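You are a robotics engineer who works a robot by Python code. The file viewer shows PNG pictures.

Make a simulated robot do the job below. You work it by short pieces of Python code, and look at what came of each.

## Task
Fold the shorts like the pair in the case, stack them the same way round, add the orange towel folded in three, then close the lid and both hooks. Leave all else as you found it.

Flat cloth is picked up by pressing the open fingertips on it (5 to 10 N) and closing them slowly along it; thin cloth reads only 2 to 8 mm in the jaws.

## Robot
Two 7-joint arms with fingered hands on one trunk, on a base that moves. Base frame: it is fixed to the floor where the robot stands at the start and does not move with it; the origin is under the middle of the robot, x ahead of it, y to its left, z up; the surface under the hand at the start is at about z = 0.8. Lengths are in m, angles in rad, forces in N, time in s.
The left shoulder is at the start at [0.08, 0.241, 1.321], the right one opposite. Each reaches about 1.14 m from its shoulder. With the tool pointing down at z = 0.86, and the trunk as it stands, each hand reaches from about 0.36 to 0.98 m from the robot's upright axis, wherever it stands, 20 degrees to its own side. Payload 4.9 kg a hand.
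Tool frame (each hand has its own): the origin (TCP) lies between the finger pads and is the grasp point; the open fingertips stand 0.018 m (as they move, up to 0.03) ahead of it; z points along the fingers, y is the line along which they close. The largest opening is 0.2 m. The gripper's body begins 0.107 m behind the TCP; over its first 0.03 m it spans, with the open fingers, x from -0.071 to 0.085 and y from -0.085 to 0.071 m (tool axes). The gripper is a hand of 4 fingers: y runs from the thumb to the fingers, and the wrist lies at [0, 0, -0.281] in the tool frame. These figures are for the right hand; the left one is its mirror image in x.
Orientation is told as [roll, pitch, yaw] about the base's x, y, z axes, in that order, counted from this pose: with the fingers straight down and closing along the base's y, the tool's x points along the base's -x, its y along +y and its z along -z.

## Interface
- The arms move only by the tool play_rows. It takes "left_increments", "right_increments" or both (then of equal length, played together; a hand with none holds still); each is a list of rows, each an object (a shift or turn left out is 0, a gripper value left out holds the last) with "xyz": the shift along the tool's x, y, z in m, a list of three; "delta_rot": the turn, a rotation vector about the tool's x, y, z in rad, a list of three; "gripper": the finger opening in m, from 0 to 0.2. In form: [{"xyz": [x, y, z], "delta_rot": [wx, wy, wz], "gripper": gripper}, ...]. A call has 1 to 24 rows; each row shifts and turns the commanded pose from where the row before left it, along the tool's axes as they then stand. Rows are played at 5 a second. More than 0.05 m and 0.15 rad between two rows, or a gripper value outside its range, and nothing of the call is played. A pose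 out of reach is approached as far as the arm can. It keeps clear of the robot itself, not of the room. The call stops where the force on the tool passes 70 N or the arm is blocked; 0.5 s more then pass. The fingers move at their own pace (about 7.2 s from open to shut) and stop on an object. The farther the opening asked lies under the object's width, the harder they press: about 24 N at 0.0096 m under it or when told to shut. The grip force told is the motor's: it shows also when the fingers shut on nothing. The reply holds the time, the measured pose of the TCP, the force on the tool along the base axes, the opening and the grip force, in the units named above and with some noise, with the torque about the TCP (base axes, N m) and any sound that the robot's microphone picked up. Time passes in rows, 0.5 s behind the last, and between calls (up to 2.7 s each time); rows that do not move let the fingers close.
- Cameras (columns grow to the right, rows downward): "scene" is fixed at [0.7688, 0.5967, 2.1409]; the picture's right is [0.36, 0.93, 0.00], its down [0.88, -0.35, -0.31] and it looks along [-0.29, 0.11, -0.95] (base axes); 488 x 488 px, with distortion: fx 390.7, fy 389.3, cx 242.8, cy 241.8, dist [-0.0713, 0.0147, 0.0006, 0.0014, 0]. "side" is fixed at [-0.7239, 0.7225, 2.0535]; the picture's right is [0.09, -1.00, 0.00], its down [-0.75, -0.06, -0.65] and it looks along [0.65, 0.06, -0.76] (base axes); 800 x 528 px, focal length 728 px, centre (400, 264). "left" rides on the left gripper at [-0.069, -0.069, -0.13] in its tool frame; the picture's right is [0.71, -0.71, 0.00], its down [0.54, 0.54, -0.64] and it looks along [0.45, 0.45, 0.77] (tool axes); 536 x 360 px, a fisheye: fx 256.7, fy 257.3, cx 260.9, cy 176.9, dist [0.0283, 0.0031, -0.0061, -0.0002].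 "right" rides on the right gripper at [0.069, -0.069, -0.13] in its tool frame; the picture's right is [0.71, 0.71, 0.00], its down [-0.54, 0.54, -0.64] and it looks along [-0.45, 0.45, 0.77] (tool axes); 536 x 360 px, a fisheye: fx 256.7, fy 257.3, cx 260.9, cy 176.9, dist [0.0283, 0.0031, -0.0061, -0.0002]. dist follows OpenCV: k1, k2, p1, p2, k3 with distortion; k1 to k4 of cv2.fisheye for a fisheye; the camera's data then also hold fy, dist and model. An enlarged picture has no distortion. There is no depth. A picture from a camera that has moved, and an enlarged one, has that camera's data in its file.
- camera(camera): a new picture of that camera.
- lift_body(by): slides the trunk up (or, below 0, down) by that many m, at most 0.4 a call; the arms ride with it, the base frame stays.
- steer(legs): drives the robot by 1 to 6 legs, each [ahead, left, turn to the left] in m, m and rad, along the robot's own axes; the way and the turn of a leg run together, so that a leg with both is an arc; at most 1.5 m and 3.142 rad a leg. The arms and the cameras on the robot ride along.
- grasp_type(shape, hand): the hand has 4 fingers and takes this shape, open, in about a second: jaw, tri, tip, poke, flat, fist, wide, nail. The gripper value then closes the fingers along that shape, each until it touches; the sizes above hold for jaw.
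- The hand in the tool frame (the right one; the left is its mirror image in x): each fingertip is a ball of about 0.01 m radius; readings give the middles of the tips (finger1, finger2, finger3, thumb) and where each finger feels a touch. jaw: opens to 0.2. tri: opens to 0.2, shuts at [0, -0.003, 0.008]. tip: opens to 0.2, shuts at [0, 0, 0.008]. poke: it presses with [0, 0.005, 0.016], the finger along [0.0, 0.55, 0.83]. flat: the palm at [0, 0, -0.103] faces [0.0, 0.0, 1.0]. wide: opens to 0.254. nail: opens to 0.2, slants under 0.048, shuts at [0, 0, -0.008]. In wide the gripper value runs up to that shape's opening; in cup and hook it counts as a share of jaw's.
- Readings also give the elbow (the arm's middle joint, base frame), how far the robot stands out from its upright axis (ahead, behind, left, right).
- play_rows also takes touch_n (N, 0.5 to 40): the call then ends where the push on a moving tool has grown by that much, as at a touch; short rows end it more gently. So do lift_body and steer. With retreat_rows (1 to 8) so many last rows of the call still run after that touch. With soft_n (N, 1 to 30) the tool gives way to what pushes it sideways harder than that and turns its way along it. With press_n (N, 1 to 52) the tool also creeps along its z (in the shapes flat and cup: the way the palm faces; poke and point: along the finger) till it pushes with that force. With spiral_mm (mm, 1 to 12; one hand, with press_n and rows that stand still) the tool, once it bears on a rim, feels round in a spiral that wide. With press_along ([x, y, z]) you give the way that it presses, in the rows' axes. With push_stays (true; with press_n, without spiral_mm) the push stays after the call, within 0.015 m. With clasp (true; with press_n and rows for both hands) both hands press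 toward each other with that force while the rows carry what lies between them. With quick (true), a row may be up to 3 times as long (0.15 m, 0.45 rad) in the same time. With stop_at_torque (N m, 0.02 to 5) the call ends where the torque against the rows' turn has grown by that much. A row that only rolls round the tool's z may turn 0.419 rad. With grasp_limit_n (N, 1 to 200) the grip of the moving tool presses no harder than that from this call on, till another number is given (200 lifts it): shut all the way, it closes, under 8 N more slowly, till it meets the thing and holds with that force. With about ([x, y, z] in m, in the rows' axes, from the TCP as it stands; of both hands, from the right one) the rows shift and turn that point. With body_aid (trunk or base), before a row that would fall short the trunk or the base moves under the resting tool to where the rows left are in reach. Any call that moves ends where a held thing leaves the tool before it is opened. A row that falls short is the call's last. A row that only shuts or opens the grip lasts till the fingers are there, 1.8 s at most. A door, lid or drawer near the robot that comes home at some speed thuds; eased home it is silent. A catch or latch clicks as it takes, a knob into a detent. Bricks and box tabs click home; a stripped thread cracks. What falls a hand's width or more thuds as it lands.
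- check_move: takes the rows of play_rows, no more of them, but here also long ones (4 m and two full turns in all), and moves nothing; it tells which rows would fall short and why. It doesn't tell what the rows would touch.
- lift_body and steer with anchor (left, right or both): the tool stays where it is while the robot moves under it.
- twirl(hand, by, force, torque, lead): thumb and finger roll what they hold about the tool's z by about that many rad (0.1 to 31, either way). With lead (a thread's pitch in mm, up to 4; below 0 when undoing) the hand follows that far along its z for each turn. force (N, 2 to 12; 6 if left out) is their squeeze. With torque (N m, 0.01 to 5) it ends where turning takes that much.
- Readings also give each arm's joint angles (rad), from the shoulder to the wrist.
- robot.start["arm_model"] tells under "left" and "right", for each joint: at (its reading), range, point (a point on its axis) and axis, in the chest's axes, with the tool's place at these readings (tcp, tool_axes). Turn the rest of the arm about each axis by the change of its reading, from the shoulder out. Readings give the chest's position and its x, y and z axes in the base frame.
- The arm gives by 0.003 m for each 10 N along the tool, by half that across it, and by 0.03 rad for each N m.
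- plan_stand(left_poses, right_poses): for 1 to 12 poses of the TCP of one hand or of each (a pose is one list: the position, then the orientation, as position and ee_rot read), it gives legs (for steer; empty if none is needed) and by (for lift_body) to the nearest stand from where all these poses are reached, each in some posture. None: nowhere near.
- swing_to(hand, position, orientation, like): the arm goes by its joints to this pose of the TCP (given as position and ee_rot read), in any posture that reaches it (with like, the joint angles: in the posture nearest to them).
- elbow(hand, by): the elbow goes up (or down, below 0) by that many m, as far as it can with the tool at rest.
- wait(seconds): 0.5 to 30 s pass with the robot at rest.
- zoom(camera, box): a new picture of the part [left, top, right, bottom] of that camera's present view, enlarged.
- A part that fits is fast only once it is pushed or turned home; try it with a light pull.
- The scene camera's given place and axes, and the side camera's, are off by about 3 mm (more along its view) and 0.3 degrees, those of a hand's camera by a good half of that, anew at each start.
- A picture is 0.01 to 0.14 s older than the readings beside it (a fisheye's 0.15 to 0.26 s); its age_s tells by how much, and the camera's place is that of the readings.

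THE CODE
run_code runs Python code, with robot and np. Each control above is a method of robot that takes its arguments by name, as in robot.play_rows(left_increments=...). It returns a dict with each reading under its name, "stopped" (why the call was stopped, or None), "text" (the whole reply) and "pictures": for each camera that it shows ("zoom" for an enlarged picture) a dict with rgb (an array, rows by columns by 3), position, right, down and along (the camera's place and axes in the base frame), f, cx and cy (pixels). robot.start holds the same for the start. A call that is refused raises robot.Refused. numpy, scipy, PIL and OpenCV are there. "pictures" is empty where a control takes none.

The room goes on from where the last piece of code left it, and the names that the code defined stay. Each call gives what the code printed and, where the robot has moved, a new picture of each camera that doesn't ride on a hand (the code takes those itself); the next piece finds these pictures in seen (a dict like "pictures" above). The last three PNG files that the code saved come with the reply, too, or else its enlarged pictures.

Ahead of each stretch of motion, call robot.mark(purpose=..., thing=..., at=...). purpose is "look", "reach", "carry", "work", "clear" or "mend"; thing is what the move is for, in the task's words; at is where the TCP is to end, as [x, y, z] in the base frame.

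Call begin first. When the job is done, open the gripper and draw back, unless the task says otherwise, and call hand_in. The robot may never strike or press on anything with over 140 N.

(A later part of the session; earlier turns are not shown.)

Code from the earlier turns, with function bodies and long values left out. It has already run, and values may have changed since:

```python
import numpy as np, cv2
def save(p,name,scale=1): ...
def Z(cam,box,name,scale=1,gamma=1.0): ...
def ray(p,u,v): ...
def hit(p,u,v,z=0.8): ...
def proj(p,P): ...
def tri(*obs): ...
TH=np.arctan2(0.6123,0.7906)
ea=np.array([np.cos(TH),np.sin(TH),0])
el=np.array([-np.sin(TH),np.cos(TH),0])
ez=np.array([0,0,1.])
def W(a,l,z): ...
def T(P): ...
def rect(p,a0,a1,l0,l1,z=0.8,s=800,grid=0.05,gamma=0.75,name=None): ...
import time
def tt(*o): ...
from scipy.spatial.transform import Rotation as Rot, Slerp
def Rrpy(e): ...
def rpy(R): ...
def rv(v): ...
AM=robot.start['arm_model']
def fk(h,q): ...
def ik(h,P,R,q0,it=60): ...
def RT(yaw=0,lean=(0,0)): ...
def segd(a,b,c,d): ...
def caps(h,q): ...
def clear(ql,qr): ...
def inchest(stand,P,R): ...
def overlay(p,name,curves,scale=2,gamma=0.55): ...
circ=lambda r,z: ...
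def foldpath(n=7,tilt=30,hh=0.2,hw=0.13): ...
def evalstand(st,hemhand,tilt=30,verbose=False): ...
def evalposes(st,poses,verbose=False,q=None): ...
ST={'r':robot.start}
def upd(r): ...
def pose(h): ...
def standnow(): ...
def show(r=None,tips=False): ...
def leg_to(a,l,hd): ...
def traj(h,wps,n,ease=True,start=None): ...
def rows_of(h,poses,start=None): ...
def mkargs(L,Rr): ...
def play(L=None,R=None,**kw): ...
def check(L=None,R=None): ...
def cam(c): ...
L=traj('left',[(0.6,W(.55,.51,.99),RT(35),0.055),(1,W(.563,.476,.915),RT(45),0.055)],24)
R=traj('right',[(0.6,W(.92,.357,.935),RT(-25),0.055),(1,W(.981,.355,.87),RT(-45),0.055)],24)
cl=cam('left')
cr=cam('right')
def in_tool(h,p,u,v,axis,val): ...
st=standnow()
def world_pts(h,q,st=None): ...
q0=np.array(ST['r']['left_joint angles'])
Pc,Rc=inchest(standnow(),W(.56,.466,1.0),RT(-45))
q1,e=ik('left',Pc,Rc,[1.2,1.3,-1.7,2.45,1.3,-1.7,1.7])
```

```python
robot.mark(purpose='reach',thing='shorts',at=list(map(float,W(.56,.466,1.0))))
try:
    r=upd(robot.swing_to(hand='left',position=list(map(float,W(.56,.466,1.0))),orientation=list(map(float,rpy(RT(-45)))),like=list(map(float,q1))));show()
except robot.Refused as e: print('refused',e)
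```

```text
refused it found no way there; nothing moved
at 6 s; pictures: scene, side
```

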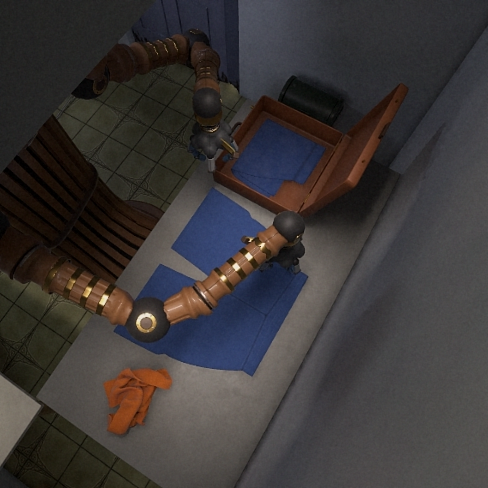

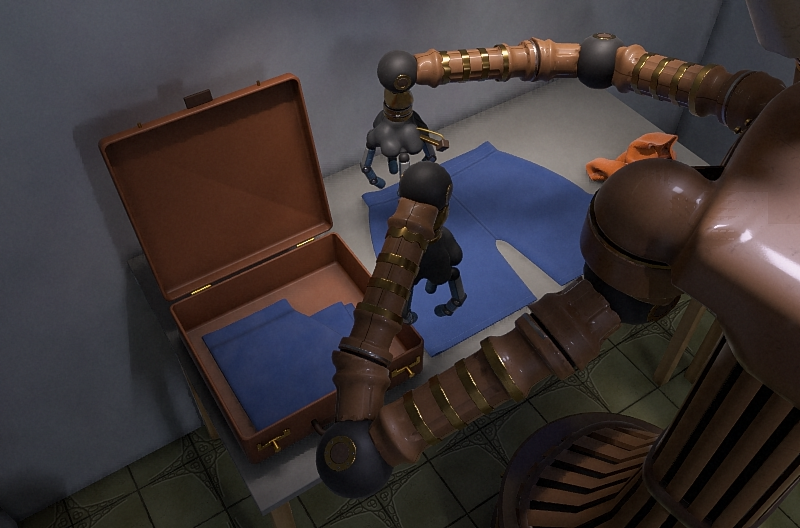

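```python
from scipy.optimize import minimize
stn=standnow(); Rch=rv(ez*(TH+np.radians(stn[2]))); pch=W(stn[0],stn[1],stn[3])
MT=np.array([ea,el,ez])
def body_spheres(h,q,st=None):
    a,l,hd,zc=st or stn; Rc=MT@rv(ez*(TH+np.radians(hd))); o=np.array([a,l,zc])
    p,R,pts,_=fk(h,q); z=R[:,2]
    S=[(pts[3],0.065),((pts[3]+pts[1])/2,0.065),((pts[3]+pts[5])/2,0.055),(pts[5],0.06),(p-0.14*z,0.1),(p-0.05*z,0.085),(p,0.045)]
    return np.array([Rc@c+o for c,_ in S]),np.array([r for _,r in S]),Rc@z
def boxd(C,lo,hi): return np.linalg.norm(np.maximum(0,np.maximum(np.array(lo)-C,C-np.array(hi))),axis=1)
qRn=np.array(ST['r']['right_joint angles']); CR,rR,_=body_spheres('right',qRn)
def envclear(C,r):
    d=[boxd(C,(0.43,-0.44,0.74),(1.13,0.94,0.8))-r,boxd(C,(0.46,0.535,0.8),(0.87,0.92,0.895))-r,boxd(C,(0.87,0.535,0.8),(1.02,0.92,1.26))-r]
    tr=np.hypot(C[:,0]-stn[0],C[:,1]-stn[1])-0.17-r; tr[1]=1; d.append(tr)
    d.append((np.linalg.norm(C[:,None]-CR[None],axis=2)-r[:,None]-rR[None]).min(1))
    return np.min(d)
def segstat(qa,qb,n=9):
    P=[];cl_=9
    for s in np.linspace(0,1,n):
        C,r,z=body_spheres('left',qa+s*(qb-qa));P.append(C[-1]);cl_=min(cl_,envclear(C,r))
    P=np.array(P);d=P[-1]-P[0];tt_=np.clip((P-P[0])@d/(d@d+1e-9),0,1)
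    dev=np.linalg.norm(P-P[0]-tt_[:,None]*d,axis=1).max();sink=min(P[0,2],P[-1,2])-P[:,2].min()
    return dev,sink,cl_,np.linalg.norm(np.diff(P,axis=0),axis=1).sum()
lo,hi=np.array(AM['left']['range']).T
def cost(qm):
    c=0
    for a,b in((q0,qm),(qm,q1)):
        dev,sink,cl_,ln=segstat(a,b,7)
        c+=ln+30*max(0,dev-0.14)+30*max(0,sink-0.02)+30*max(0,0.035-cl_)+0.02*np.linalg.norm(b-a)
    return c
rng=np.random.default_rng(0);best=[]
t0=time.time()
for k in range(6):
    x0=np.clip((q0+q1)/2+rng.normal(0,0.4,7),lo+.12,hi-.12)
    o=minimize(cost,x0,method='Powell',bounds=list(zip(lo+.1,hi-.1)),options=dict(maxfev=900,xtol=1e-2,ftol=1e-3))
    best.append((o.fun,o.x));print(round(o.fun,3),o.x.round(2),np.round(segstat(q0,o.x),3),np.round(segstat(o.x,q1),3),[x.round(2) for x in world_pts('left',o.x)[:3]])
print(time.time()-t0)
```

```text
1.91 [-0.68  0.11  1.01  2.46  2.23 -1.9   2.63] [0.146 0.041 0.035 0.486] [0.14  0.    0.035 0.589] [array([0.45, 0.29, 1.23]), array([-0.25, -0.96,  0.14]), array([0.29, 0.41, 0.88])]
3.627 [-0.05  0.62  0.81  2.46  1.99 -1.9   2.5 ] [0.18  0.049 0.035 0.646] [0.151 0.    0.035 0.579] [array([0.55, 0.42, 1.37]), array([ 0.32, -0.93,  0.15]), array([0.49, 0.47, 0.97])]
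3.172 [-0.15  0.51  0.86  2.46  1.95 -1.91  2.52] [0.175 0.05  0.035 0.602] [0.141 0.    0.031 0.57 ] [array([0.57, 0.41, 1.33]), array([ 0.32, -0.94,  0.14]), array([0.45, 0.45, 0.94])]
1.867 [-0.69  0.15  1.07  2.46  2.22 -1.9   2.63] [0.146 0.039 0.035 0.483] [0.141 0.    0.035 0.595] [array([0.46, 0.3 , 1.24]), array([-0.2 , -0.97,  0.15]), array([0.3 , 0.41, 0.88])]
2.289 [ 1.77  1.26  0.1   2.46  2.76 -1.55  2.3 ] [0.146 0.048 0.031 0.851] [0.124 0.    0.081 0.615] [array([0.29, 0.47, 1.47]), array([ 0.68, -0.58, -0.45]), array([0.06, 0.83, 1.22])]
2.409 [ 1.4   1.1   0.43  2.46  2.76 -1.9   2.35] [0.143 0.044 0.033 0.755] [0.149 0.    0.081 0.608] [array([0.27, 0.53, 1.4 ]), array([ 0.68, -0.59, -0.45]), array([0.2 , 0.83, 1.15])]
7.359744310379028
at 6 s; pictures: none, as the robot has not moved
```

```python
def cost(qm):
    c=0
    for a,b in((q0,qm),(qm,q1)):
        dev,sink,cl_,ln=segstat(a,b,9)
        c+=ln+30*max(0,dev-0.165)+30*max(0,sink-0.028)+30*max(0,0.03-cl_)+0.03*np.linalg.norm(b-a)
    return c+20*max(0,0.22-abs(qm[1]))
outs=[]
for x0 in(best[3][1],(q0+q1)/2,np.array([0.3,0.4,-0.6,2.4,1.5,-1.5,2.4])):
    m=x0.copy();Cv=np.eye(7)*0.3**2;bx=(cost(np.clip(m,lo+.08,hi-.08)),m)
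    for g in range(35):
        X=np.clip(rng.multivariate_normal(m,Cv,50),lo+.08,hi-.08);f=np.array([cost(x) for x in X]);i=np.argsort(f)[:10]
        if f[i[0]]<bx[0]: bx=(f[i[0]],X[i[0]])
        D=X[i]-m;m=X[i].mean(0);Cv=0.6*Cv+0.4*D.T@D/10
    outs.append(bx);x=bx[1]
    print(round(bx[0],3),x.round(2),np.round(segstat(q0,x,21),3),np.round(segstat(x,q1,21),3),[y.round(2) for y in world_pts('left',x)[:3]])
```

```text
1.241 [-0.67  0.22  1.31  2.49  2.18 -1.93  2.75] [0.133 0.029 0.036 0.445] [0.165 0.    0.04  0.631] [array([0.49, 0.36, 1.25]), array([ 0.06, -0.98,  0.17]), array([0.32, 0.4 , 0.89])]
1.242 [-0.64  0.22  1.29  2.49  2.21 -1.93  2.74] [0.135 0.029 0.038 0.449] [0.165 0.    0.043 0.628] [array([0.48, 0.36, 1.25]), array([ 0.06, -0.98,  0.18]), array([0.33, 0.4 , 0.89])]
1.669 [ 1.07  0.22  0.54  2.49  2.78 -1.93  2.35] [0.151 0.043 0.025 0.578] [0.166 0.    0.081 0.557] [array([0.29, 0.52, 1.28]), array([ 0.47, -0.88,  0.12]), array([0.24, 0.55, 0.89])]
at 6 s; pictures: none, as the robot has not moved
```

```python
qm=outs[0][1]
def swingq(h,q):
    r=ST['r'];C=np.array(r['chest axes']).T;o=np.array(r['chest position'])
    p,R,_,_=fk(h,q)
    return upd(robot.swing_to(hand=h,position=list(map(float,C@p+o)),orientation=list(map(float,rpy(Rot.from_matrix(C@R).as_matrix()))),like=list(map(float,q))))
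print(ST['r']['chest axes'],rv(ez*(TH+np.radians(stn[2]))).T)
try:
    swingq('left',qm);show()
    r=upd(robot.swing_to(hand='left',position=list(map(float,W(.56,.466,1.0))),orientation=list(map(float,rpy(RT(-45)))),like=list(map(float,q1))));show()
except robot.Refused as e: print('refused',e)
```

```text
[[0.6967, 0.7173, -0.0043], [-0.7173, 0.6967, -0.0018], [0.0017, 0.0044, 1.0]] [[ 0.6967  0.7174  0.    ]
 [-0.7174  0.6967  0.    ]
 [ 0.      0.      1.    ]]
refused it found no way there; nothing moved
at 6 s; pictures: scene, side
```

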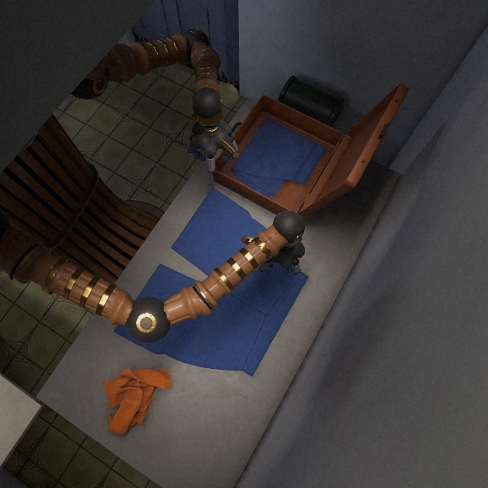

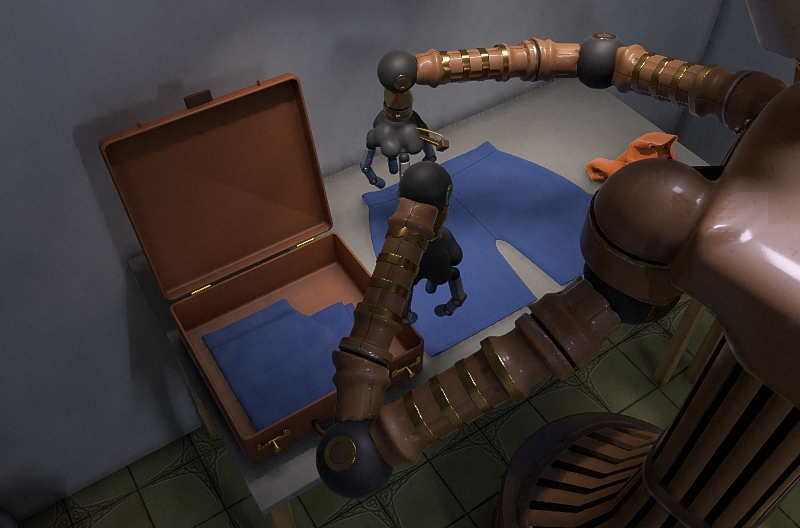

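```python
def chk(Lw=None,Rw=None):
    a={}
    if Lw: a['left_increments']=rows_of('left',[(p,r,None) for p,r in Lw])
    if Rw: a['right_increments']=rows_of('right',[(p,r,None) for p,r in Rw])
    t=robot.check_move(**a)['text']; print('\n'.join(l for l in t.split('\n') if 'fingertips at' not in l) or 'ok')
chk([(W(.56,.466,.97),RT(-45)),(W(.56,.466,.82),RT(-45))])
chk([(W(.56,.466,.97),RT(-45)),(W(.56,.466,.82),RT(-45)),(W(.56,.3,1.0),RT(-45)),(W(.56,.1,1.0),RT(-45)),(W(.56,-.08,.83),RT(-45))])
chk([(W(.62,.5,1.0),RT(-45)),(W(.75,.5,1.0),RT(-45))])
chk([(W(.62,.5,1.1),RT(-45,(-30,0))),(W(.75,.5,1.15),RT(-45,(-70,0))),(W(.85,.5,1.15),RT(-45,(-70,0))),(W(.75,.45,1.0),RT(-45,(-20,0))),(W(.56,.466,.97),RT(-45))])
```

```text
left hand would fall short: row 1 (row 1: joint 1, 2 at its end (1 is at the shoulder); short by 0.033 m and 0.524 rad; another posture of the arm reaches the last pose; with body_aid the robot looks for a place from which the rows are in reach)
left hand would fall short: row 1, 3, 4, 5 (row 1: joint 1, 2 at its end (1 is at the shoulder); short by 0.033 m and 0.524 rad; another posture of the arm reaches the last pose; with body_aid the robot looks for a place from which the rows are in reach)
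left hand would fall short: row 1, 2 (row 1: joint 1, 2 at its end (1 is at the shoulder); short by 0.051 m and 0.75 rad; another posture of the arm reaches the last pose; with body_aid the robot looks for a place from which the rows are in reach)
left hand would fall short: row 1, 2, 3, 4, 5 (row 1: joint 1, 2, 4, 6 at its end (1 is at the shoulder); short by 0.103 m and 1.1 rad; another posture of the arm reaches the last pose; with body_aid the robot looks for a place from which the rows are in reach)
at 6 s; pictures: scene, side
```

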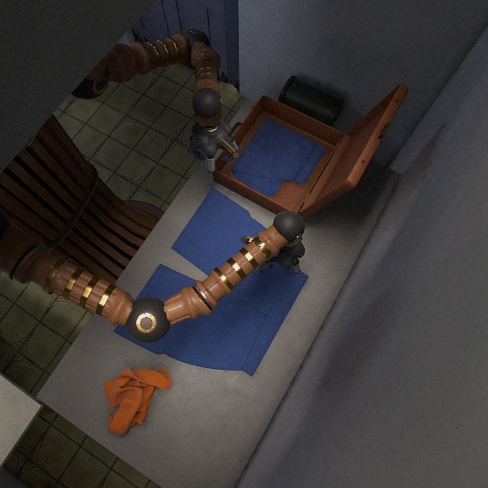

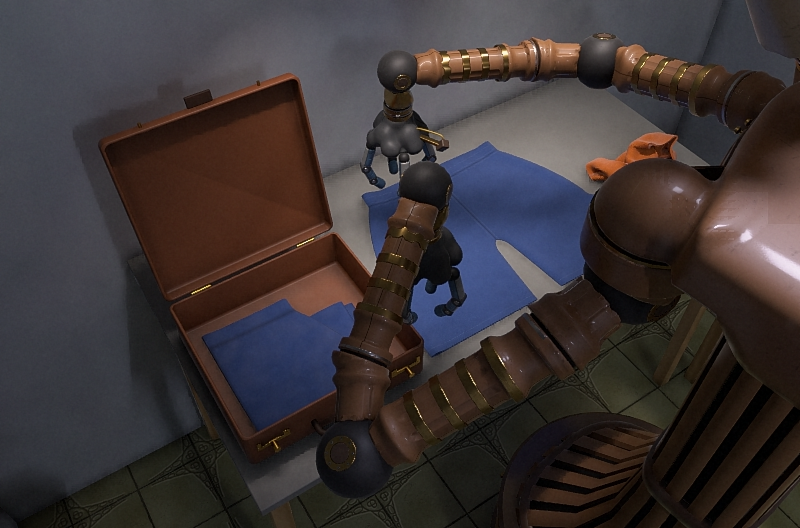

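```python
def tryswing(h,P,R,like=None):
    kw=dict(hand=h,position=list(map(float,P)),orientation=list(map(float,rpy(R))))
    if like is not None: kw['like']=list(map(float,like))
    t0=time.time()
    try:
        upd(robot.swing_to(**kw));show();return True
    except robot.Refused as e:
        print('refused',e,round(time.time()-t0,1));return False
cands=[]
for P in[(.58,.42,1.0),(.6,.35,1.05),(.6,.3,1.1),(.62,.3,1.15),(.6,.2,1.15),(.65,.4,1.15)]:
  for lean in[(0,0),(0,25),(0,50),(-25,25)]:
    for yaw in(-45,0):
        Pc,Rc=inchest(stn,W(*P),RT(yaw,lean))
        for seed in([1.2,1.3,-1.7,2.45,1.3,-1.7,1.7],[0.3,0.7,-0.7,2.4,1.3,-1.5,2.]):
            q,e=ik('left',Pc,Rc,seed)
            if e<1e-3 and q[1]>0.2: cands.append((P,lean,yaw,q,segstat(q0,q,13)))
cands.sort(key=lambda c:max(c[4][0]-0.2,c[4][1]-0.05,0.02-c[4][2]))
for c in cands[:12]: print(c[:3],c[3].round(2),np.round(c[4],3))
```

```text
((0.6, 0.2, 1.15), (0, 25), -45) [ 0.62  1.32 -1.2   2.35  1.66 -1.57  2.34] [ 0.24   0.1   -0.008  0.994]
((0.6, 0.2, 1.15), (0, 50), 0) [ 0.89  1.09 -1.29  2.4   1.68 -1.26  2.86] [0.232 0.101 0.011 0.972]
((0.6, 0.3, 1.1), (0, 25), 0) [ 0.92  1.24 -1.3   2.4   1.65 -1.57  2.88] [0.25  0.102 0.014 1.008]
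((0.6, 0.3, 1.1), (0, 25), -45) [ 0.92  1.24 -1.3   2.4   1.65 -1.57  2.1 ] [0.25  0.102 0.014 1.008]
((0.6, 0.2, 1.15), (0, 50), -45) [ 0.88  1.04 -1.25  2.4   1.66 -1.32  2.08] [0.234 0.102 0.009 0.95 ]
((0.62, 0.3, 1.15), (0, 50), -45) [ 1.09  1.07 -1.26  2.32  1.85 -1.37  1.83] [ 0.254  0.1   -0.002  0.963]
((0.62, 0.3, 1.15), (0, 50), 0) [ 1.1   1.1  -1.28  2.32  1.86 -1.34  2.6 ] [0.254 0.1   0.002 0.975]
((0.6, 0.3, 1.1), (0, 50), 0) [ 1.19  1.01 -1.39  2.36  1.77 -1.35  2.56] [ 0.242  0.104 -0.005  0.977]
((0.6, 0.3, 1.1), (0, 50), -45) [ 1.18  1.   -1.38  2.36  1.77 -1.37  1.77] [ 0.242  0.104 -0.004  0.97 ]
((0.6, 0.2, 1.15), (0, 25), -45) [ 0.41  0.98 -0.91  2.35  1.52 -1.99  2.35] [0.259 0.108 0.011 0.852]
((0.62, 0.3, 1.15), (0, 25), 0) [ 0.87  1.34 -1.21  2.33  1.76 -1.57  2.89] [0.259 0.098 0.016 1.01 ]
((0.6, 0.35, 1.05), (0, 50), -45) [ 1.34  0.97 -1.5   2.3   1.78 -1.39  1.58] [0.253 0.11  0.006 1.01 ]
at 6 s; pictures: none, as the robot has not moved
```

```python
ok=False
for P,lean in[((.58,.45,1.0),(0,0)),((.62,.42,1.05),(0,0)),((.6,.35,1.1),(0,20)),((.6,.25,1.15),(0,30))]:
    Pc,Rc=inchest(stn,W(*P),RT(-45,lean));q,e=ik('left',Pc,Rc,[1.0,1.2,-1.5,2.4,1.4,-1.6,1.9])
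    print(P,q.round(2))
    ok=tryswing('left',W(*P),RT(-45,lean),q)
    if ok: break
```

```text
(0.58, 0.45, 1.0) [ 1.09  1.34 -1.59  2.44  1.41 -1.73  1.98]
refused it found no way there; nothing moved 0.3
(0.62, 0.42, 1.05) [ 0.95  1.41 -1.46  2.35  1.53 -1.76  2.03]
refused it found no way there; nothing moved 0.3
(0.6, 0.35, 1.1) [ 0.99  1.28 -1.3   2.39  1.68 -1.63  2.04]
refused it found no way there; nothing moved 0.3
(0.6, 0.25, 1.15) [ 0.8   1.25 -1.19  2.38  1.71 -1.54  2.2 ]
refused it found no way there; nothing moved 0.4
at 6 s; pictures: scene, side
```

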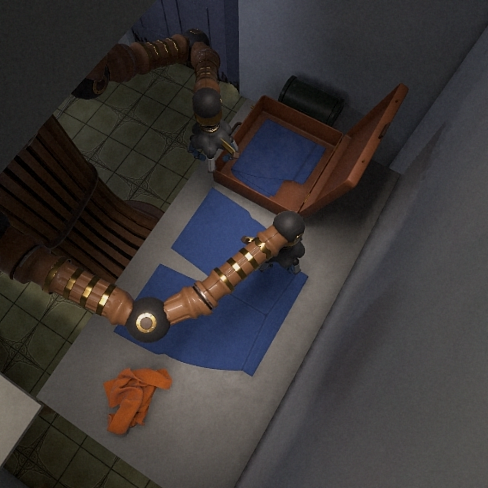

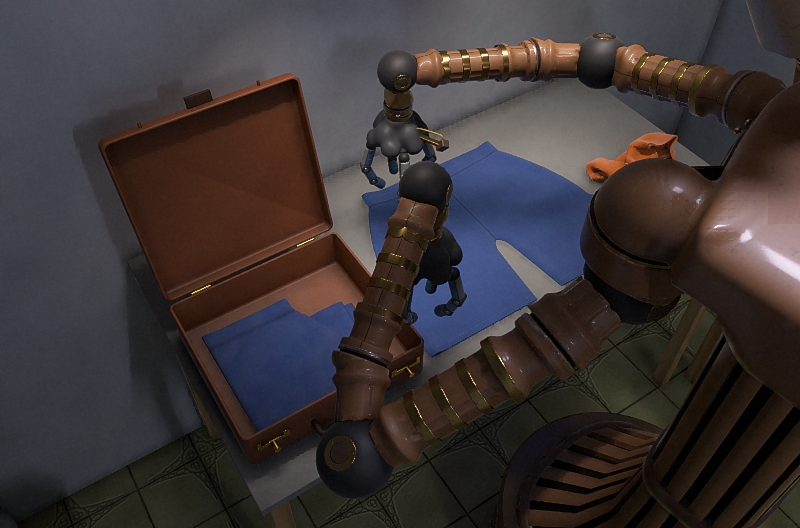

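```python
def qpose(h,q):
    r=ST['r'];C=np.array(r['chest axes']).T;o=np.array(r['chest position'])
    p,R,_,_=fk(h,q); return C@p+o,Rot.from_matrix(C@R).as_matrix()
print(T(qpose('left',q0)[0]),T(pose('left')[0]),rpy(qpose('left',q0)[1]),ST['r']['left_ee_rot'])
for s in np.linspace(0,1,6):
    q=q0+s*(qm-q0);print(s,q.round(2),*[x.round(3) for x in world_pts('left',q)])
print(rpy(qpose('left',qm)[1]))
```

```text
[0.5385 0.5297 1.0055] [0.5416 0.5327 1.0032] [-0.0026 -0.004   1.1593] [-0.003, 0.0, 1.161]
0.0 [-1.78 -1.09  1.67  2.53  1.35 -2.01  3.02] [0.532 0.53  1.008] [ 0.009  0.002 -1.   ] [0.278 0.813 1.119] [0.529 0.53  1.288]
0.2 [-1.56 -0.83  1.6   2.52  1.52 -1.99  2.97] [0.473 0.467 0.979] [-0.114 -0.372 -0.921] [0.201 0.751 1.02 ] [0.505 0.571 1.237]
0.4 [-1.34 -0.57  1.53  2.51  1.68 -1.98  2.91] [0.455 0.395 1.001] [-0.101 -0.705 -0.702] [0.162 0.655 0.943] [0.483 0.592 1.199]
0.6000000000000001 [-1.11 -0.3   1.45  2.5   1.85 -1.96  2.86] [0.466 0.345 1.066] [-0.016 -0.917 -0.399] [0.173 0.549 0.893] [0.47  0.602 1.178]
0.8 [-0.89 -0.04  1.38  2.49  2.01 -1.94  2.81] [0.484 0.333 1.154] [ 0.057 -0.995 -0.082] [0.231 0.456 0.874] [0.468 0.612 1.177]
1.0 [-0.67  0.22  1.31  2.49  2.18 -1.93  2.75] [0.486 0.356 1.248] [ 0.062 -0.983  0.173] [0.325 0.399 0.888] [0.468 0.632 1.199]
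[-1.7474 -0.0444  0.7304]
at 6 s; pictures: none, as the robot has not moved
```

```python
alts=[outs[2][1],
      np.array([-0.3,0.2,0.9,2.4,2.1,-1.8,2.6]),
      np.array([0.0,0.2,0.8,2.4,2.25,-1.8,2.5]),
      np.array([0.4,0.2,0.7,2.4,2.5,-1.8,2.4]),
      np.array([-0.67,0.22,1.31,2.4,2.18,-1.8,2.6]),
      q0+0.8*(qm-q0)]
for q in alts: print(q.round(2),np.round(segstat(q0,q,21),3),np.round(segstat(q,q1,21),3),[y.round(2) for y in world_pts('left',q)[:3]])
```

```text
[ 1.07  0.22  0.54  2.49  2.78 -1.93  2.35] [0.151 0.043 0.025 0.578] [0.166 0.    0.081 0.557] [array([0.29, 0.52, 1.28]), array([ 0.47, -0.88,  0.12]), array([0.24, 0.55, 0.89])]
[-0.3  0.2  0.9  2.4  2.1 -1.8  2.6] [0.165 0.049 0.035 0.521] [0.146 0.    0.01  0.583] [array([0.54, 0.38, 1.26]), array([ 0.15, -0.96,  0.23]), array([0.33, 0.43, 0.89])]
[ 0.    0.2   0.8   2.4   2.25 -1.8   2.5 ] [0.165 0.049 0.031 0.537] [ 0.181  0.    -0.006  0.573] [array([0.5 , 0.44, 1.28]), array([ 0.2 , -0.94,  0.26]), array([0.32, 0.46, 0.89])]
[ 0.4  0.2  0.7  2.4  2.5 -1.8  2.4] [0.161 0.046 0.031 0.564] [0.204 0.    0.022 0.585] [array([0.42, 0.51, 1.3 ]), array([ 0.26, -0.91,  0.31]), array([0.3 , 0.5 , 0.89])]
[-0.67  0.22  1.31  2.4   2.18 -1.8   2.6 ] [0.14  0.03  0.036 0.465] [0.179 0.    0.041 0.67 ] [array([0.52, 0.38, 1.27]), array([ 0.11, -0.93,  0.34]), array([0.32, 0.4 , 0.89])]
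[-0.89 -0.04  1.38  2.49  2.01 -1.94  2.81] [0.102 0.029 0.052 0.348] [0.213 0.    0.036 0.652] [array([0.48, 0.33, 1.15]), array([ 0.06, -0.99, -0.08]), array([0.23, 0.46, 0.87])]
at 6 s; pictures: none, as the robot has not moved
```

```python
for q in(alts[4],alts[0],alts[5],q0+0.6*(qm-q0)):
    P,R_=qpose('left',q);print(q.round(2))
    ok=tryswing('left',P,R_,q)
    if ok: break
```

```text
[-0.67  0.22  1.31  2.4   2.18 -1.8   2.6 ]
refused it found no way there; nothing moved 0.1
[ 1.07  0.22  0.54  2.49  2.78 -1.93  2.35]
refused it found no way there; nothing moved 0.0
[-0.89 -0.04  1.38  2.49  2.01 -1.94  2.81]
refused it found no way there; nothing moved 0.4
[-1.11 -0.3   1.45  2.5   1.85 -1.96  2.86]
t 8.2 stopped None stand [0.169 0.172 8.08  1.32 ]
  left T [0.4728 0.3443 1.0644] zT [-0.02 -0.92 -0.4 ] yT [-0.49  0.36 -0.8 ] F [-0.9 -1.8 -1.9] w 0.0548 gf 0.0 q [-1.32 -0.97  1.32  2.52  2.   -1.28  2.62] elb [0.12 0.77 1.06]
  right T [0.897  0.3576 0.9434] zT [ 0.  0. -1.] yT [0.33 0.94 0.  ] F [-1.5 -1.   0.7] w 0.0554 gf 0.1 q [ 0.15  1.31 -1.41  1.27  1.27 -1.63  0.  ] elb [ 0.72 -0.02  1.21]
at 8 s; pictures: scene, side
```

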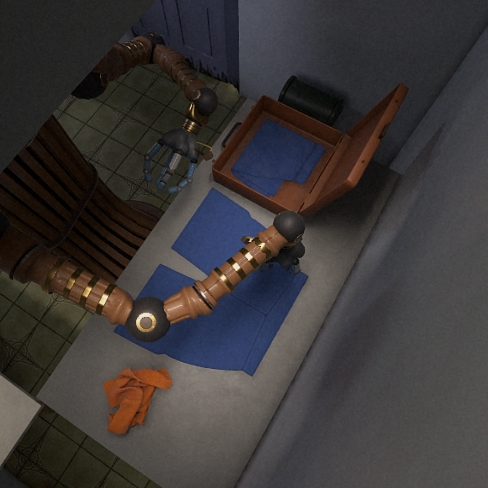

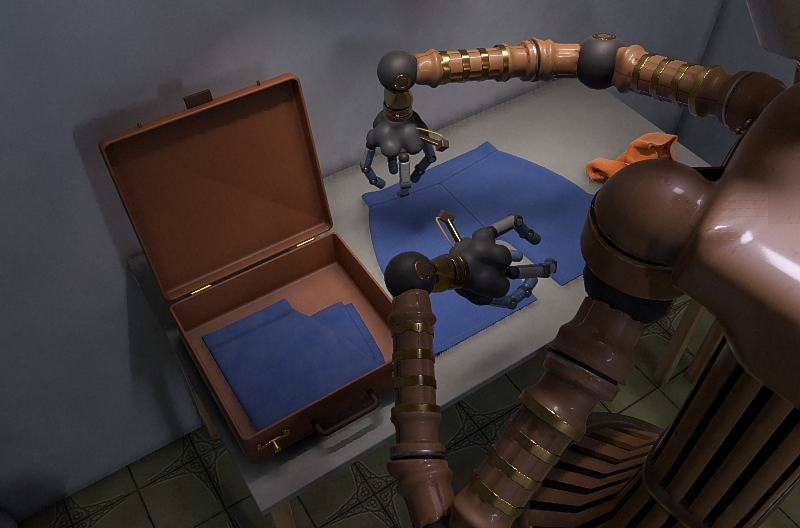

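```python
q0=np.array(ST['r']['left_joint angles'])
cands=[]
for P in[(.56,.466,1.0),(.58,.42,1.0),(.6,.35,1.05),(.6,.3,1.1),(.55,.3,1.05),(.6,.2,1.1),(.55,.2,1.05),(.55,.35,1.15),(.6,.3,1.0),(.6,.2,1.0)]:
  for lean in[(0,0),(0,25),(0,50),(-25,25),(0,70)]:
        Pc,Rc=inchest(stn,W(*P),RT(-45,lean))
        q,e=ik('left',Pc,Rc,[1.0,1.2,-1.5,2.4,1.4,-1.6,1.9])
        if e<1e-3 and q[1]>0.2: cands.append((P,lean,q,segstat(q0,q,13)))
cands.sort(key=lambda c:max(c[3][0]-0.2,c[3][1]-0.05,0.02-c[3][2]))
for c in cands[:14]: print(c[:2],c[2].round(2),np.round(c[3],3))
print(segstat(q0,q1,21))
```

```text
((0.55, 0.35, 1.15), (0, 70)) [ 1.49  0.79 -1.38  2.37  2.06 -1.42  1.56] [0.194 0.005 0.015 0.53 ]
((0.6, 0.2, 1.1), (0, 70)) [ 1.17  0.69 -1.49  2.34  1.69 -1.22  1.68] [0.197 0.014 0.008 0.572]
((0.6, 0.3, 1.1), (0, 70)) [ 1.36  0.75 -1.47  2.28  1.9  -1.34  1.51] [0.216 0.011 0.01  0.566]
((0.55, 0.35, 1.15), (0, 50)) [ 1.31  1.02 -1.25  2.45  1.94 -1.46  1.79] [0.226 0.    0.014 0.577]
((0.55, 0.2, 1.05), (0, 70)) [ 1.45  0.62 -1.77  2.41  1.62 -1.24  1.59] [ 0.231  0.    -0.004  0.602]
((0.6, 0.2, 1.1), (0, 50)) [ 0.94  0.95 -1.36  2.39  1.57 -1.33  2.  ] [ 0.233  0.01  -0.003  0.629]
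((0.56, 0.466, 1.0), (0, 70)) [ 1.73  0.83 -1.65  2.04  2.07 -1.56  1.07] [0.241 0.    0.011 0.661]
((0.55, 0.3, 1.05), (0, 70)) [ 1.62  0.7  -1.71  2.35  1.85 -1.37  1.42] [ 0.248  0.    -0.     0.593]
((0.6, 0.3, 1.1), (0, 50)) [ 1.18  0.97 -1.36  2.36  1.76 -1.4   1.78] [0.251 0.007 0.003 0.618]
((0.58, 0.42, 1.0), (0, 70)) [ 1.66  0.79 -1.66  2.08  2.01 -1.49  1.13] [0.251 0.    0.009 0.649]
((0.6, 0.35, 1.05), (0, 70)) [ 1.5   0.75 -1.57  2.18  1.95 -1.4   1.33] [0.252 0.    0.008 0.599]
((0.6, 0.2, 1.0), (0, 70)) [ 1.36  0.62 -1.76  2.23  1.64 -1.21  1.44] [ 0.253  0.    -0.003  0.634]
((0.55, 0.2, 1.05), (0, 50)) [ 1.1   0.85 -1.56  2.5   1.45 -1.33  1.96] [0.256 0.    0.013 0.643]
((0.56, 0.466, 1.0), (0, 50)) [ 1.64  0.96 -1.6   2.21  1.85 -1.53  1.26] [0.261 0.    0.015 0.706]
(np.float64(0.3119993584403167), np.float64(0.0), np.float64(0.0015448969261818019), np.float64(0.8406211228692635))
at 8 s; pictures: none, as the robot has not moved
```

```python
show()
# only targets that the present shoulder branch cannot reach, so that an accepted swing really changes the posture
def flipped_reach(P,R):
    Pc,Rc=inchest(stn,P,R); b=9
    for seed in(q0,[-1.8,-0.3,1.5,2.2,1.5,-1.5,2.5],[-0.5,-0.3,0.5,2.2,1.8,-1.5,2.5]):
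        q,e=ik('left',Pc,Rc,seed,100)
        if q[1]<0.1: b=min(b,e)
    return b
tg=[((.56,.466,1.0),(0,0)),((.6,.35,1.05),(0,25)),((.6,.3,1.1),(0,50)),((.6,.2,1.1),(0,50)),((.6,.3,1.1),(0,70)),((.6,.2,1.1),(0,70)),((.65,.25,1.15),(0,70))]
for P,lean in tg:
    Pc,Rc=inchest(stn,W(*P),RT(-45,lean));q,e=ik('left',Pc,Rc,[1.0,1.2,-1.5,2.4,1.4,-1.6,1.9])
    print(P,lean,q.round(2),np.round(segstat(q0,q,15),3),round(flipped_reach(W(*P),RT(-45,lean)),3))
```

```text
t 8.2 stopped None stand [0.169 0.172 8.08  1.32 ]
  left T [0.4728 0.3443 1.0644] zT [-0.02 -0.92 -0.4 ] yT [-0.49  0.36 -0.8 ] F [-0.9 -1.8 -1.9] w 0.0548 gf 0.0 q [-1.32 -0.97  1.32  2.52  2.   -1.28  2.62] elb [0.12 0.77 1.06]
  right T [0.897  0.3576 0.9434] zT [ 0.  0. -1.] yT [0.33 0.94 0.  ] F [-1.5 -1.   0.7] w 0.0554 gf 0.1 q [ 0.15  1.31 -1.41  1.27  1.27 -1.63  0.  ] elb [ 0.72 -0.02  1.21]
(0.56, 0.466, 1.0) (0, 0) [ 1.16  1.34 -1.6   2.49  1.41 -1.73  1.96] [0.313 0.    0.001 0.838] 0.025
(0.6, 0.35, 1.05) (0, 25) [ 1.08  1.18 -1.42  2.39  1.59 -1.56  1.93] [0.319 0.    0.002 0.717] 0.046
(0.6, 0.3, 1.1) (0, 50) [ 1.18  0.97 -1.36  2.36  1.76 -1.4   1.78] [0.251 0.008 0.006 0.619] 0.017
(0.6, 0.2, 1.1) (0, 50) [ 0.94  0.95 -1.36  2.39  1.57 -1.33  2.  ] [ 0.232  0.01  -0.003  0.63 ] 0.075
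(0.6, 0.3, 1.1) (0, 70) [ 1.36  0.75 -1.47  2.28  1.9  -1.34  1.51] [0.215 0.011 0.01  0.566] 0.0
(0.6, 0.2, 1.1) (0, 70) [ 1.17  0.69 -1.49  2.34  1.69 -1.22  1.68] [0.195 0.013 0.008 0.573] 0.034
(0.65, 0.25, 1.15) (0, 70) [ 1.07  0.82 -1.29  2.22  1.87 -1.26  1.66] [0.183 0.009 0.01  0.563] 0.091
at 8 s; pictures: none, as the robot has not moved
```

```python
def segdetail(qa,qb,n=21):
    names=['elbow','upper','fore','wrist','body','knuck','tips'];out={}
    for s in np.linspace(0,1,n):
        C,r,z=body_spheres('left',qa+s*(qb-qa))
        d={'table':boxd(C,(0.43,-0.44,0.74),(1.13,0.94,0.8))-r,'case':boxd(C,(0.46,0.535,0.8),(0.87,0.92,0.895))-r,
           'trunk':np.hypot(C[:,0]-stn[0],C[:,1]-stn[1])-0.17-r,'rarm':(np.linalg.norm(C[:,None]-CR[None],axis=2)-r[:,None]-rR[None]).min(1)}
        d['trunk'][1]=1
        for k,v in d.items():
            if k not in out or v.min()<out[k][0]: out[k]=(round(float(v.min()),3),names[int(v.argmin())],round(s,2))
    return out
for P,lean in tg:
    Pc,Rc=inchest(stn,W(*P),RT(-45,lean));q,e=ik('left',Pc,Rc,[1.0,1.2,-1.5,2.4,1.4,-1.6,1.9])
    print(P,lean,segdetail(q0,q))
```

```text
(0.56, 0.466, 1.0) (0, 0) {'table': (0.052, 'elbow', np.float64(0.55)), 'case': (0.001, 'elbow', np.float64(0.65)), 'trunk': (0.023, 'elbow', np.float64(0.4)), 'rarm': (0.047, 'tips', np.float64(0.55))}
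(0.6, 0.35, 1.05) (0, 25) {'table': (0.053, 'elbow', np.float64(0.6)), 'case': (-0.003, 'elbow', np.float64(0.7)), 'trunk': (0.025, 'elbow', np.float64(0.45)), 'rarm': (0.068, 'tips', np.float64(0.65))}
(0.6, 0.3, 1.1) (0, 50) {'table': (0.057, 'elbow', np.float64(0.65)), 'case': (0.003, 'elbow', np.float64(0.75)), 'trunk': (0.02, 'elbow', np.float64(0.45)), 'rarm': (0.083, 'knuck', np.float64(0.85))}
(0.6, 0.2, 1.1) (0, 50) {'table': (0.055, 'elbow', np.float64(0.65)), 'case': (-0.003, 'elbow', np.float64(0.75)), 'trunk': (0.021, 'elbow', np.float64(0.45)), 'rarm': (0.044, 'tips', np.float64(0.75))}
(0.6, 0.3, 1.1) (0, 70) {'table': (0.071, 'elbow', np.float64(0.75)), 'case': (0.047, 'elbow', np.float64(0.8)), 'trunk': (0.01, 'elbow', np.float64(0.5)), 'rarm': (0.082, 'knuck', np.float64(0.85))}
(0.6, 0.2, 1.1) (0, 70) {'table': (0.066, 'elbow', np.float64(0.75)), 'case': (0.036, 'elbow', np.float64(0.85)), 'trunk': (0.008, 'elbow', np.float64(0.5)), 'rarm': (0.066, 'knuck', np.float64(0.9))}
(0.65, 0.25, 1.15) (0, 70) {'table': (0.059, 'elbow', np.float64(0.7)), 'case': (0.01, 'elbow', np.float64(0.8)), 'trunk': (0.018, 'elbow', np.float64(0.5)), 'rarm': (0.041, 'knuck', np.float64(0.9))}
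at 8 s; pictures: none, as the robot has not moved
```

```python
for P,lean in[tg[0],tg[1],tg[3],tg[5],tg[6]]:
    Pc,Rc=inchest(stn,W(*P),RT(-45,lean));q,e=ik('left',Pc,Rc,[1.0,1.2,-1.5,2.4,1.4,-1.6,1.9])
    print(P,lean)
    robot.mark(purpose='reach',thing='shorts',at=list(map(float,W(*P))))
    ok=tryswing('left',W(*P),RT(-45,lean),q)
    if ok: break
```

```text
(0.56, 0.466, 1.0) (0, 0)
refused it found no way there; nothing moved 0.4
(0.6, 0.35, 1.05) (0, 25)
refused it found no way there; nothing moved 0.3
(0.6, 0.2, 1.1) (0, 50)
refused it found no way there; nothing moved 0.3
(0.6, 0.2, 1.1) (0, 70)
refused it found no way there; nothing moved 0.3
(0.65, 0.25, 1.15) (0, 70)
refused it found no way there; nothing moved 0.3
at 8 s; pictures: scene, side
```

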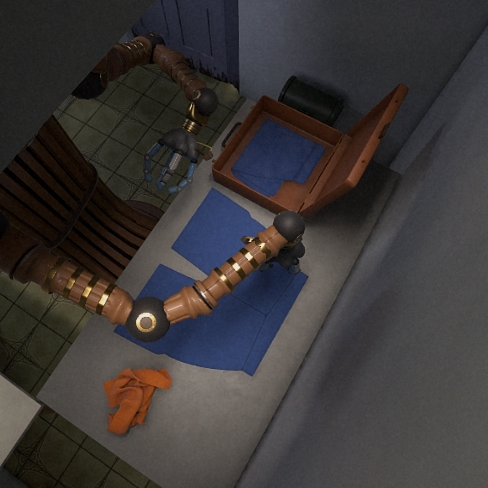

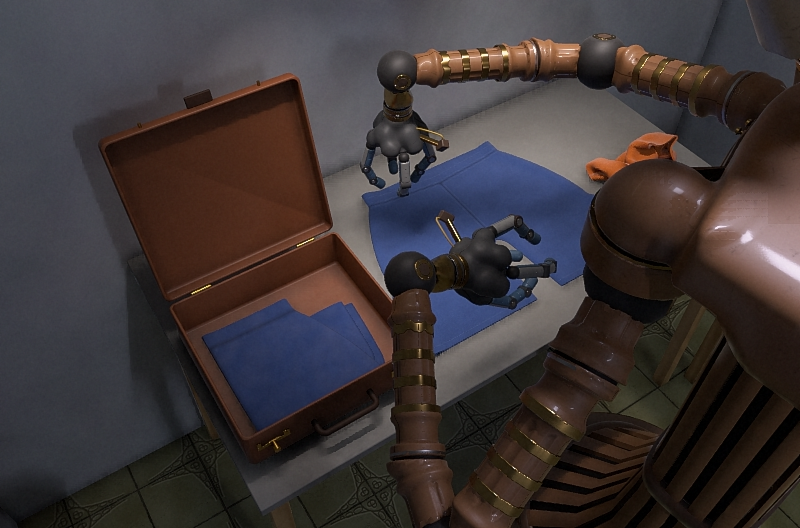

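```python
def chk(Lw=None,Rw=None,pr=True):
    a={}
    if Lw: a['left_increments']=rows_of('left',[(p,r,None) for p,r in Lw])
    if Rw: a['right_increments']=rows_of('right',[(p,r,None) for p,r in Rw])
    t=robot.check_move(**a)['text']; t='\n'.join(l for l in t.split('\n') if 'fingertips at' not in l) or 'ok'
    if pr: print(t[:330])
    return t
Pl,Rl=pose('left'); print(Rot.from_matrix(Rl@RT(-45).T).as_rotvec()@MT.T)
def fromwrist(w,R): return (W(*w)+0.281*R[:,2],R)
end=[(W(.62,.42,1.02),RT(-45,(0,10))),(W(.56,.466,.95),RT(-45)),(W(.56,.466,.82),RT(-45))]
for name,path in {
 'right1':[fromwrist((.5,.5,1.2),RT(-45,(0,70))),fromwrist((.55,.42,1.22),RT(-45,(0,60))),fromwrist((.62,.42,1.25),RT(-45,(0,35)))],
 'right2':[fromwrist((.52,.45,1.2),RT(-45,(-10,75))),fromwrist((.58,.35,1.22),RT(-45,(-10,60))),fromwrist((.64,.38,1.25),RT(-45,(0,30)))],
 'fwd':[fromwrist((.53,.5,1.18),RT(-45,(-45,45))),fromwrist((.6,.42,1.2),RT(-45,(-60,20))),fromwrist((.66,.42,1.25),RT(-45,(-30,10)))],
 'fwd2':[fromwrist((.53,.45,1.15),RT(-45,(-55,40))),fromwrist((.56,.33,1.15),RT(-45,(-65,20))),fromwrist((.66,.35,1.22),RT(-45,(-30,10)))],
 }.items():
    print(name);chk(path+end)
```

```text
[-0.9738  0.7616  1.1234]
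right1
left hand would fall short: row 1, 2, 3, 4, 5 (row 1: joint 4 at its end (1 is at the shoulder); short by 0.049 m and 0.541 rad; another posture of the arm reaches the last pose; with body_aid the robot looks for a place from which the rows are in reach)
right2
left hand would fall short: row 1 (row 1: joint 4 at its end (1 is at the shoulder); short by 0.127 m and 0.908 rad; another posture of the arm reaches the last pose; with body_aid the robot looks for a place from which the rows are in reach)
fwd
left hand would fall short: row 2, 3, 4, 5 (row 2: joint 1 at its end (1 is at the shoulder); short by 0.063 m and 0.227 rad; another posture of the arm reaches the last pose; with body_aid the robot looks for a place from which the rows are in reach)
fwd2
left hand would fall short: row 1 (row 1: joint 4 at its end (1 is at the shoulder); short by 0.167 m and 1.239 rad; another posture of the arm reaches the last pose; with body_aid the robot looks for a place from which the rows are in reach)
at 8 s; pictures: scene, side
```

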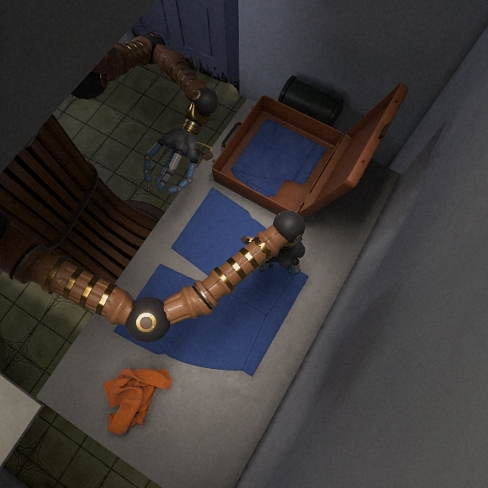

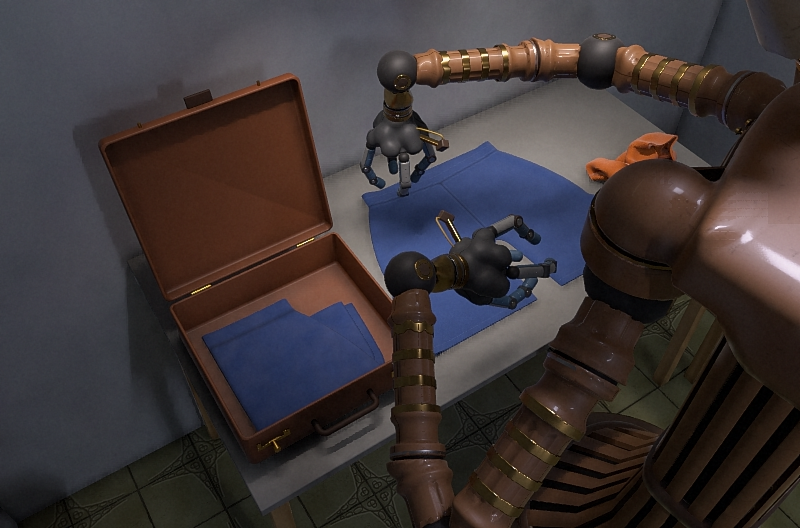

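```python
def tcp_path(qa,qb,n=9):
    return np.array([fk('left',qa+s*(qb-qa))[0] for s in np.linspace(0,1,n)])
def devsink(qa,qb):
    P=tcp_path(qa,qb);d=P[-1]-P[0];t_=np.clip((P-P[0])@d/(d@d+1e-9),0,1)
    s=np.linspace(0,1,len(P))
    return np.linalg.norm(P-P[0]-t_[:,None]*d,axis=1).max(),np.linalg.norm(P-P[0]-s[:,None]*d,axis=1).max(),min(P[0,2],P[-1,2])-P[:,2].min()
def selfmotion(h,q,steps):
    P,R_,_,_=fk(h,q);out=[]
    for sgn in(1,-1):
        qq=q.copy();prev=None
        for k in range(steps):
            p,Rc,pts,ax=fk(h,qq);J=np.vstack([np.cross(ax,p-pts).T,ax.T]);nv=np.linalg.svd(J)[2][-1]
            if prev is None: nv=nv*np.sign(nv[1])*sgn
            elif nv@prev<0: nv=-nv
            prev=nv;qq=qq+0.15*nv
            for _ in range(2):
                p,Rc,pts,ax=fk(h,qq);J=np.vstack([np.cross(ax,p-pts).T,ax.T]);qq=qq+np.linalg.pinv(J)@np.r_[P-p,Rot.from_matrix(R_@Rc.T).as_rotvec()]
            l_,h_=np.array(AM[h]['range']).T
            if (qq<l_).any() or (qq>h_).any(): break
            out.append(qq.copy())
    return out+[q]
res=[];t0=time.time()
while time.time()-t0<40:
    q=np.array([rng.uniform(0,1.6),rng.uniform(0.7,1.3),rng.uniform(-1.6,-0.6),rng.uniform(1.7,2.45),rng.uniform(1.0,2.6),rng.uniform(-1.8,-0.4),rng.uniform(1.5,2.7)])
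    d=devsink(q0,q)
    if d[1]>0.2 or d[2]>0.04: continue
    sm=[x for x in selfmotion('left',q,4)]
    wd=max(devsink(q0,x)[1] for x in sm)
    s_=segstat(q0,q,9)
    if s_[2]<0.0: continue
    res.append((wd,d,q,s_,world_pts('left',q)))
print(len(res))
res.sort(key=lambda x:x[0])
for x in res[:15]: print(round(x[0],3),np.round(x[1],3),x[2].round(2),np.round(x[3],2),x[4][0].round(2),x[4][1].round(2))
```

```text
1390
0.094 [0.063 0.066 0.   ] [ 0.28  0.74 -0.67  2.05  2.48 -0.8   1.75] [0.06 0.   0.03 0.55] [0.65 0.15 1.5 ] [-0.27 -0.74  0.61]
0.096 [0.065 0.065 0.   ] [ 0.06  0.76 -0.64  2.08  2.5  -0.9   2.08] [0.06 0.   0.02 0.56] [0.54 0.08 1.5 ] [-0.53 -0.64  0.56]
0.096 [0.069 0.072 0.   ] [ 0.53  0.85 -0.66  2.03  2.53 -0.87  1.88] [0.07 0.   0.02 0.56] [0.67 0.26 1.53] [-0.19 -0.82  0.53]
0.098 [0.068 0.07  0.   ] [ 0.31  0.72 -0.69  2.11  2.26 -0.59  1.78] [0.07 0.   0.03 0.57] [0.69 0.14 1.51] [-0.06 -0.77  0.63]
0.106 [0.071 0.072 0.   ] [ 0.35  0.97 -0.69  2.06  2.44 -0.49  2.03] [0.07 0.   0.03 0.66] [0.68 0.17 1.61] [-0.1  -0.76  0.64]
0.109 [0.072 0.074 0.   ] [ 0.35  0.94 -0.76  2.03  2.24 -0.4   1.88] [0.07 0.   0.02 0.66] [0.74 0.13 1.57] [ 0.05 -0.79  0.61]
0.11 [0.078 0.083 0.   ] [ 1.13  0.81 -0.8   2.37  2.51 -0.41  2.11] [0.08 0.   0.03 0.61] [0.62 0.45 1.57] [ 0.27 -0.66  0.7 ]
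0.111 [0.053 0.076 0.   ] [ 0.22  0.76 -0.85  2.17  2.52 -0.51  2.41] [0.05 0.   0.03 0.6 ] [0.59 0.06 1.51] [-0.25 -0.7   0.67]
0.111 [0.075 0.082 0.   ] [ 0.68  0.82 -0.72  1.96  2.6  -0.53  1.62] [0.08 0.   0.01 0.63] [0.8  0.38 1.54] [ 0.23 -0.66  0.72]
0.111 [0.077 0.077 0.   ] [ 0.51  0.86 -0.65  2.28  2.27 -0.53  2.39] [0.08 0.   0.02 0.61] [0.61 0.23 1.59] [-0.08 -0.78  0.61]
0.111 [0.077 0.079 0.   ] [ 0.49  1.03 -0.62  1.98  2.55 -0.74  2.61] [0.08 0.   0.03 0.65] [0.68 0.25 1.61] [-0.16 -0.82  0.55]
0.111 [0.087 0.087 0.   ] [ 0.15  0.8  -0.64  2.25  1.89 -0.58  2.06] [0.09 0.   0.03 0.63] [0.59 0.07 1.54] [-0.16 -0.83  0.54]
0.113 [0.069 0.069 0.   ] [ 0.17  0.76 -0.74  2.17  2.13 -0.57  2.58] [0.07 0.   0.03 0.6 ] [0.61 0.05 1.51] [-0.2  -0.8   0.57]
0.114 [0.079 0.085 0.   ] [ 0.3   0.95 -0.6   1.73  2.52 -1.1   2.34] [0.08 0.   0.   0.58] [0.73 0.19 1.5 ] [-0.33 -0.83  0.44]
0.115 [0.087 0.098 0.   ] [ 0.16  0.96 -0.62  2.28  2.53 -0.61  2.35] [0.09 0.   0.02 0.67] [0.47 0.13 1.61] [-0.52 -0.64  0.57]
at 8 s; pictures: none, as the robot has not moved
```

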